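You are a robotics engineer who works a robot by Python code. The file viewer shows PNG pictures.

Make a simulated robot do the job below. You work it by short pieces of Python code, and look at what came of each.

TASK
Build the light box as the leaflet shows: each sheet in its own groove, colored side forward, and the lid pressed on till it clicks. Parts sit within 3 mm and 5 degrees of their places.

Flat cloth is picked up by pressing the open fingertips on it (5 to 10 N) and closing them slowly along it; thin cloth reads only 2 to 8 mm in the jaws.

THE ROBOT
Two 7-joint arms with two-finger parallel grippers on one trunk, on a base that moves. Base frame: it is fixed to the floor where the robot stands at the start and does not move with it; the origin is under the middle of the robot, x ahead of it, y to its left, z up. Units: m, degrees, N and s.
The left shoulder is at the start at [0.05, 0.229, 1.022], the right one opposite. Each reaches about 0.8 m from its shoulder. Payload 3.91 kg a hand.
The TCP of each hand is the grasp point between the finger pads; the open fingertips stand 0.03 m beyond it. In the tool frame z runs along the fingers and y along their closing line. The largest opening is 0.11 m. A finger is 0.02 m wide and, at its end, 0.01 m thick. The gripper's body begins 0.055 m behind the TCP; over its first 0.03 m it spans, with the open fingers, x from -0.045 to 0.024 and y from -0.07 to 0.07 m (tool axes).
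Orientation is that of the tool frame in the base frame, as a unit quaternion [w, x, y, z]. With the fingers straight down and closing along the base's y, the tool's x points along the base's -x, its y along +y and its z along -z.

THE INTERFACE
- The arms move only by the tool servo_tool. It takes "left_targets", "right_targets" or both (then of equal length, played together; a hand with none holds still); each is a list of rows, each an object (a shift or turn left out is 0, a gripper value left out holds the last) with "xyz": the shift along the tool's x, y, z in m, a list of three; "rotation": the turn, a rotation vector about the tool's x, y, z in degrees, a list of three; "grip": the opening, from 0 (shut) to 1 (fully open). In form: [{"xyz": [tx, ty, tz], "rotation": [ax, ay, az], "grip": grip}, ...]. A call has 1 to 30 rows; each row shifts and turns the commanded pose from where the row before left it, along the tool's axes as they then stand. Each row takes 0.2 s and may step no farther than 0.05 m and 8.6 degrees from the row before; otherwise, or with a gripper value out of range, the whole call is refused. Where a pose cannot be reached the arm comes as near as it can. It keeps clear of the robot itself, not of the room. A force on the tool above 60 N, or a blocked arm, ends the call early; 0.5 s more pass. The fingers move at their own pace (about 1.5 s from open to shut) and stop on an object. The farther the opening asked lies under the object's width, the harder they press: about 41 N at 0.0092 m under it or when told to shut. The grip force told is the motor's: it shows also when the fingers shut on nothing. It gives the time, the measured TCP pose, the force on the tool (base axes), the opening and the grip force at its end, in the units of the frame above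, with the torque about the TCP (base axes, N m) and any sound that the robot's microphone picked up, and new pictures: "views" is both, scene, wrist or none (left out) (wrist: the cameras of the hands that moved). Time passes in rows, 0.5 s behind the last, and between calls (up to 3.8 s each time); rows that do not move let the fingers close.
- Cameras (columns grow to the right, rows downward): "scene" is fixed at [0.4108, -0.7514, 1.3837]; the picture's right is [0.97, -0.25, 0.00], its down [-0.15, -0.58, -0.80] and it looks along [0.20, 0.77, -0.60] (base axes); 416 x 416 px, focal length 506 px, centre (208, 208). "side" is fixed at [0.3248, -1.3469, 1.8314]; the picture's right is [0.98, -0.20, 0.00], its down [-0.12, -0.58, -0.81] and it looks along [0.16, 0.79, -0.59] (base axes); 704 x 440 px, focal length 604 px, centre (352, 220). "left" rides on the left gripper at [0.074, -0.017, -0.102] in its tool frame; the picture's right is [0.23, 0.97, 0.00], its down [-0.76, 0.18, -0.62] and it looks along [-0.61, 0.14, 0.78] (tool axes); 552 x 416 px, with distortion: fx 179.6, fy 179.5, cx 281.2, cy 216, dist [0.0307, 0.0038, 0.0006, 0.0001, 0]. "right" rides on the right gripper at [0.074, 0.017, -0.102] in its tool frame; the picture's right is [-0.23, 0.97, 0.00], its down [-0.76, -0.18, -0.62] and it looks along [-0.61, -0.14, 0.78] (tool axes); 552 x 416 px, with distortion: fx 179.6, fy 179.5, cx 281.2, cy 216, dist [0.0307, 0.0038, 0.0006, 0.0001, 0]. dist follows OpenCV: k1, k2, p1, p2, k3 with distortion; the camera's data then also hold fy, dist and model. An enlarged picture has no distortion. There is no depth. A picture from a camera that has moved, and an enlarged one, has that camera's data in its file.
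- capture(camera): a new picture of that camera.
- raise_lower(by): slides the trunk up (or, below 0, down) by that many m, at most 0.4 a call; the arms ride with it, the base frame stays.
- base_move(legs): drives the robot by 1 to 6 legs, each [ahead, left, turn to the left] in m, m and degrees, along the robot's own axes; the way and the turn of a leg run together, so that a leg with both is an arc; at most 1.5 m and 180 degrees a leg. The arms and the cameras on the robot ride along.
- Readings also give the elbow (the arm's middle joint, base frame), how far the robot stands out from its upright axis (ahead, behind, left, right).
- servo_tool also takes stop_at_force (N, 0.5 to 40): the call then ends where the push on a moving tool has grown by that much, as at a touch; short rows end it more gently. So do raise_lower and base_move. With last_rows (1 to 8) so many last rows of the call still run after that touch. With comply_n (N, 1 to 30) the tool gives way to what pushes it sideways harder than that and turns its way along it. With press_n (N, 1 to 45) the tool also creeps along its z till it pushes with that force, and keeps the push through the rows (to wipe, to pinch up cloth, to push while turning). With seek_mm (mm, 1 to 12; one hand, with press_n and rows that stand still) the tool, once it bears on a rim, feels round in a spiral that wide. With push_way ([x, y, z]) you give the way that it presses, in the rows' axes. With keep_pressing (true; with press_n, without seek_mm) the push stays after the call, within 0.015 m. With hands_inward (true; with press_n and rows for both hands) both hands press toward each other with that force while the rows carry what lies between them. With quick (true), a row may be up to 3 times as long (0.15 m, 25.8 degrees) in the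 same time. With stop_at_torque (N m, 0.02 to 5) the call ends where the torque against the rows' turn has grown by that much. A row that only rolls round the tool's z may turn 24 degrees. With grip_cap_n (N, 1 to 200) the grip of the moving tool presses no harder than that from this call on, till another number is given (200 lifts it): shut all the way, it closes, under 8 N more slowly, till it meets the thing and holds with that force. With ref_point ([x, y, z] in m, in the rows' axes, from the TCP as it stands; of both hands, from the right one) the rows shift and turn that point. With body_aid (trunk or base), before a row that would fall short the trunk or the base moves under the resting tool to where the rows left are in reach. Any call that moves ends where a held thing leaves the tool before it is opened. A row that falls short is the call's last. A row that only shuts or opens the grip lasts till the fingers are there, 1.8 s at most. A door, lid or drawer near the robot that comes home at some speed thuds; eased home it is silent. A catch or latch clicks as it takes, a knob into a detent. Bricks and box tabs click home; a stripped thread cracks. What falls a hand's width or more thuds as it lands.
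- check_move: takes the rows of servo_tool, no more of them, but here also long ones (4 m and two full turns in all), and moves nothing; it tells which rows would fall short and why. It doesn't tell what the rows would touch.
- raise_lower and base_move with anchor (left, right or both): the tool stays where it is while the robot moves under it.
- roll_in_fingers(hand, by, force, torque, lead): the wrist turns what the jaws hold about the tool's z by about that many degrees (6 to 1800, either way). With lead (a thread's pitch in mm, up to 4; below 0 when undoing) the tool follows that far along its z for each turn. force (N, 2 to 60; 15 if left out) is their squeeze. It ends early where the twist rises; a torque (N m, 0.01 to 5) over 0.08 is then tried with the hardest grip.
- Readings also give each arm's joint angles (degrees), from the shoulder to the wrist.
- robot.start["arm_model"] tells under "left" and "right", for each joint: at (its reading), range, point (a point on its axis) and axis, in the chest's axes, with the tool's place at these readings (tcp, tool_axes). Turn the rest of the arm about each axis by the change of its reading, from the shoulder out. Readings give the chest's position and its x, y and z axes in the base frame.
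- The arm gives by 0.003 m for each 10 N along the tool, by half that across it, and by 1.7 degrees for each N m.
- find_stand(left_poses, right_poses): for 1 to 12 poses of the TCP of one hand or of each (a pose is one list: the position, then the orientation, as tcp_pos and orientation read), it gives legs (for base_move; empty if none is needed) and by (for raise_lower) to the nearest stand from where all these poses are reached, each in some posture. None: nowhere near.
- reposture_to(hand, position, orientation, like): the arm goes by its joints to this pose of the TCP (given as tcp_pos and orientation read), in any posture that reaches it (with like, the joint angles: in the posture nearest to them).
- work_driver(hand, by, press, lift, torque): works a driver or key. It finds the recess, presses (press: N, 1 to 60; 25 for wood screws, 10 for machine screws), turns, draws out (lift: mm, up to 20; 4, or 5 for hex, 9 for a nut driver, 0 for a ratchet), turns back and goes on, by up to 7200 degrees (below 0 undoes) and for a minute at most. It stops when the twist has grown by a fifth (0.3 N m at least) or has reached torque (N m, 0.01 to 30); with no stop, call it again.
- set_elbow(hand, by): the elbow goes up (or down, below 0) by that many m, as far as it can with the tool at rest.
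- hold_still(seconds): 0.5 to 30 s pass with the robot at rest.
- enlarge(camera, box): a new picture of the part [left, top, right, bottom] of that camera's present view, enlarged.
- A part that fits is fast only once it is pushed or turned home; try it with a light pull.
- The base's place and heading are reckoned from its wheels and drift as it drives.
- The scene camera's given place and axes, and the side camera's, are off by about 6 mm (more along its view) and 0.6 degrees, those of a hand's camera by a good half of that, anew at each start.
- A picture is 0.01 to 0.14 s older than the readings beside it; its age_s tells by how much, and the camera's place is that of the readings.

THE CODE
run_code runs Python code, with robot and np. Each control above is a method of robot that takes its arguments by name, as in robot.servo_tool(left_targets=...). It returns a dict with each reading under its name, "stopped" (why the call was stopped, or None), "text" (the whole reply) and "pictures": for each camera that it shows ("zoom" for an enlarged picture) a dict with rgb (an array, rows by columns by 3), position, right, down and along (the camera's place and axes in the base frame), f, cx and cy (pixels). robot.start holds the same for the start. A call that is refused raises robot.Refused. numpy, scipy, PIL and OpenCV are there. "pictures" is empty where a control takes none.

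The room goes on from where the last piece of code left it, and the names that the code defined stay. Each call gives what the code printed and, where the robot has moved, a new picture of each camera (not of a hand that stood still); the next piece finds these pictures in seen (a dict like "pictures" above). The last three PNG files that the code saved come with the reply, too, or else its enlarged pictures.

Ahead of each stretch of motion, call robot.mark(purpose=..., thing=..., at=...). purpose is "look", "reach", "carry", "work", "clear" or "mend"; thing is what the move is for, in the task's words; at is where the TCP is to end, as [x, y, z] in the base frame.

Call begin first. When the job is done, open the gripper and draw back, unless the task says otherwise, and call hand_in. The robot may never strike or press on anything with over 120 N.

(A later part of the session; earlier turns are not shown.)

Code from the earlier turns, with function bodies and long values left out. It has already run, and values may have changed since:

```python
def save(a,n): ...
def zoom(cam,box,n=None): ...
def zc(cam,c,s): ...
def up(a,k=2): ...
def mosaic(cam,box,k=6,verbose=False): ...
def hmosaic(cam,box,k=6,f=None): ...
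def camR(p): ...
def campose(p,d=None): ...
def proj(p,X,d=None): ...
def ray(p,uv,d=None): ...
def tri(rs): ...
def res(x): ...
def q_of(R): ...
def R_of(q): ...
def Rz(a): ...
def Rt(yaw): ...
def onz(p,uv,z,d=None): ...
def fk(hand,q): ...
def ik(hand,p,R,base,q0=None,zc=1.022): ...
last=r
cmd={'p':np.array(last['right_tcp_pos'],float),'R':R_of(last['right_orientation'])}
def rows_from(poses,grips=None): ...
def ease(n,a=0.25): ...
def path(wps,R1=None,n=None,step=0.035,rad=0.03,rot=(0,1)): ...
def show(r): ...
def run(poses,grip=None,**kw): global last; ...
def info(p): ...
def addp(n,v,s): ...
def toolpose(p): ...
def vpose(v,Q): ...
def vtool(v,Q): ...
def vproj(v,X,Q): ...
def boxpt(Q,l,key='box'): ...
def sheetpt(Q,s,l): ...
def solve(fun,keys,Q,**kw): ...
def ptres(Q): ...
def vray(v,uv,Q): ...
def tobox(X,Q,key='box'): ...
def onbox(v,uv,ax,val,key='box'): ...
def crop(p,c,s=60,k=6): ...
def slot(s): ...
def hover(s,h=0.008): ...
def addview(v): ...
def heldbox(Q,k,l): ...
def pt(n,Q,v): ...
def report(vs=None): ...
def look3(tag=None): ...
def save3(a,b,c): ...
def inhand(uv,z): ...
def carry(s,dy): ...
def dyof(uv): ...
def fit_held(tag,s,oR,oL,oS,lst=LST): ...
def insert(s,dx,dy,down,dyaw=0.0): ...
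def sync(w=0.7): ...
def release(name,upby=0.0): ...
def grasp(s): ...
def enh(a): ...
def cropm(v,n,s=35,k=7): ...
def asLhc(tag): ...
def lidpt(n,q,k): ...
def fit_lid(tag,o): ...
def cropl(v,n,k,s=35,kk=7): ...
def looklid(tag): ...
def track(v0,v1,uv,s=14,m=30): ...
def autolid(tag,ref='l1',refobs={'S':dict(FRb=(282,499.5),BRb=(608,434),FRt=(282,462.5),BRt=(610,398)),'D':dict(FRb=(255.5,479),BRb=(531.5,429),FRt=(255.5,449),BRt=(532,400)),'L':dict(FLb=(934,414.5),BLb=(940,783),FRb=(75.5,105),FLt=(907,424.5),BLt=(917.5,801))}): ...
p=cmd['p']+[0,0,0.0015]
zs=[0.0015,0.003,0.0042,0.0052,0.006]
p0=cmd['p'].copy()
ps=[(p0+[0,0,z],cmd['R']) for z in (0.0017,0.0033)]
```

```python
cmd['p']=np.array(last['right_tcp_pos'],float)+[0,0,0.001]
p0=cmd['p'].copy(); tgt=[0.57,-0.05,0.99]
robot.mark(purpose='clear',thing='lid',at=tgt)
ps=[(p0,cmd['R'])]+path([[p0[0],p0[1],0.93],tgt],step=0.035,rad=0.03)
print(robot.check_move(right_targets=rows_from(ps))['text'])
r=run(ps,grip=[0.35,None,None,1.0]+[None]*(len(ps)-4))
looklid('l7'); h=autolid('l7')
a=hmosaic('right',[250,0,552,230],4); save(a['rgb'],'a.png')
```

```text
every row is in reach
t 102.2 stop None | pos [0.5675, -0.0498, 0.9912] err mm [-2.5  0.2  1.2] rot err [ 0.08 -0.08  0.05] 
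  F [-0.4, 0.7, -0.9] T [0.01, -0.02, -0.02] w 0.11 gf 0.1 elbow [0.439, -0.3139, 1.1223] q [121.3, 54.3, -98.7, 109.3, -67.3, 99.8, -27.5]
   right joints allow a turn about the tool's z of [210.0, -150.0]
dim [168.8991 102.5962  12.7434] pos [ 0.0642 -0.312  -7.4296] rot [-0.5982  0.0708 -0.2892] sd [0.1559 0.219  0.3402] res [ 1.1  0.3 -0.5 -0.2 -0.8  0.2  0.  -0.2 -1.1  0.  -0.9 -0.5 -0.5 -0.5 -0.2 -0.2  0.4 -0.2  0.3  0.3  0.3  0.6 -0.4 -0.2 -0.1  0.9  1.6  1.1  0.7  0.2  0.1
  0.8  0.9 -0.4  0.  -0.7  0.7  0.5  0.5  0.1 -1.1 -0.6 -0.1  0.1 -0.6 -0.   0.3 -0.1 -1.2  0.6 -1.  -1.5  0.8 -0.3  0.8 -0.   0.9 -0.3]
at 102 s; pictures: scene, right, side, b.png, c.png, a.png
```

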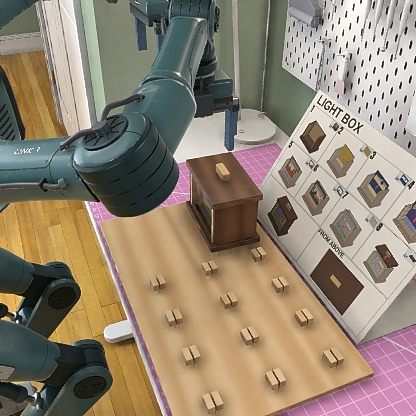

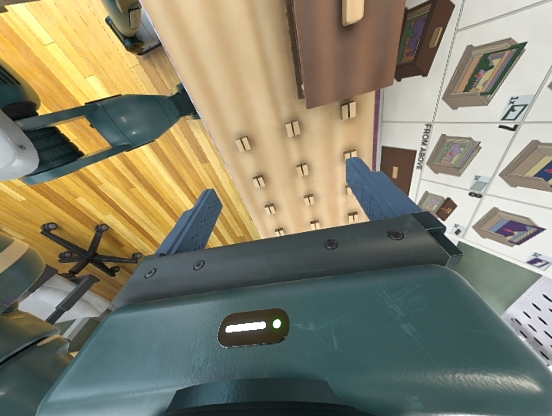

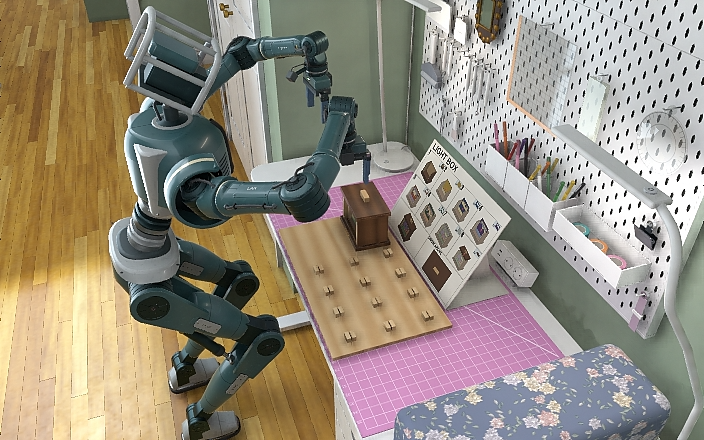

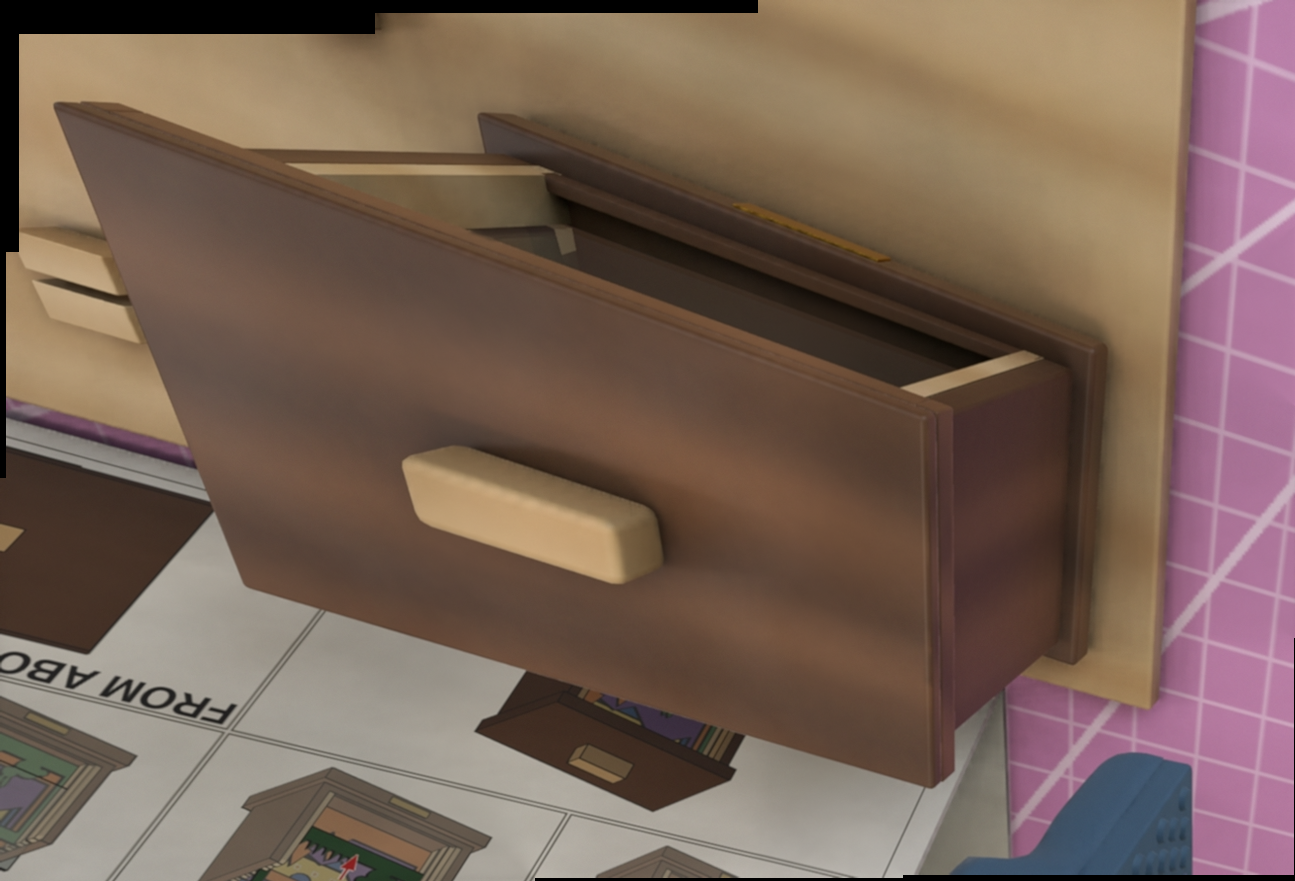

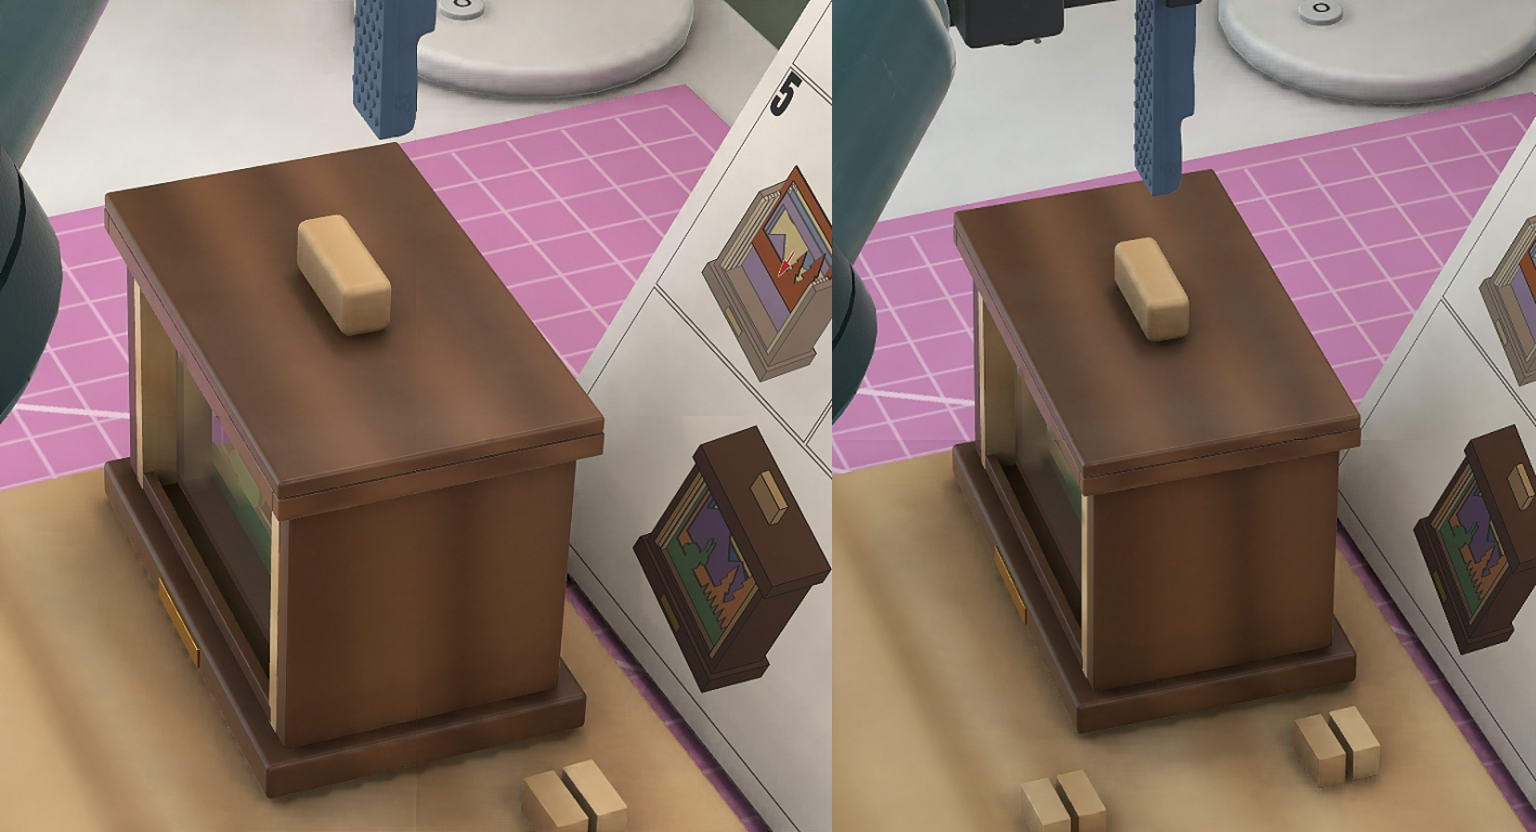

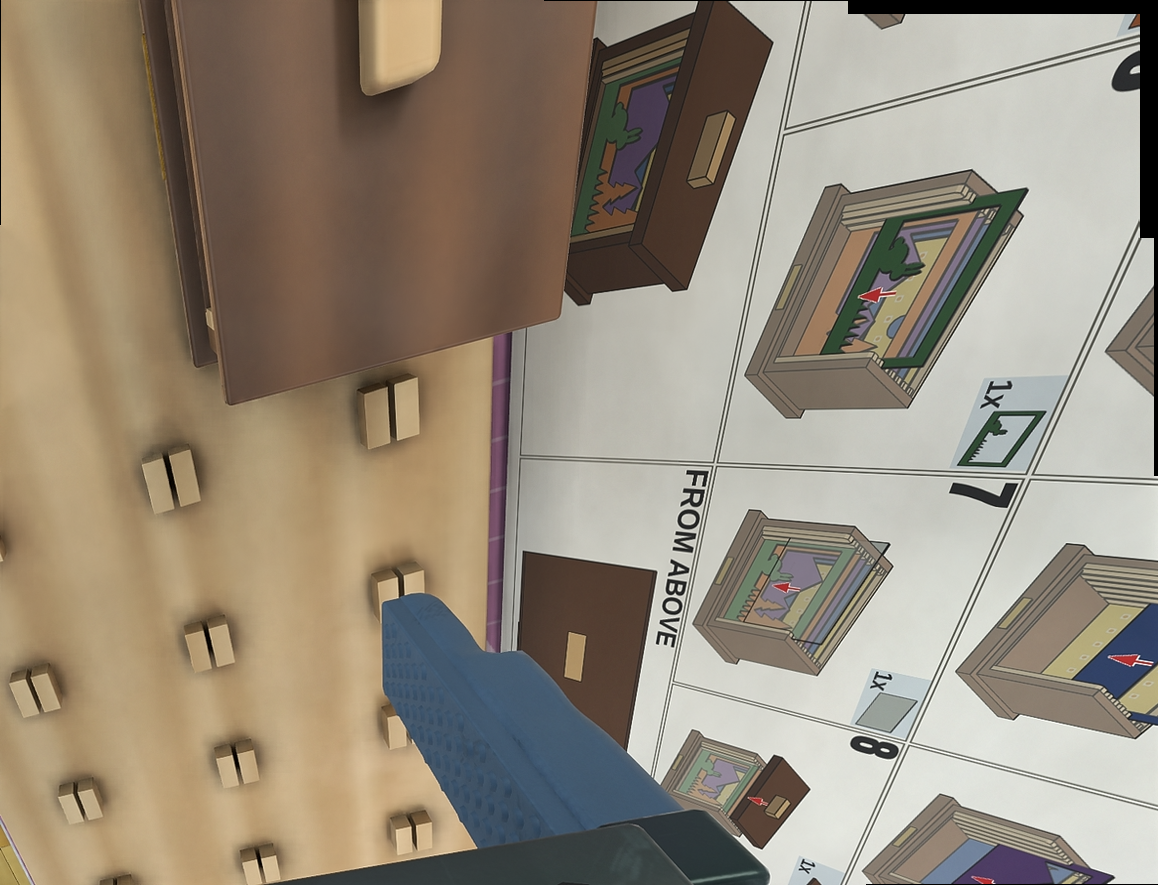

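Request:
hand_in()

```text
Handed in.
```

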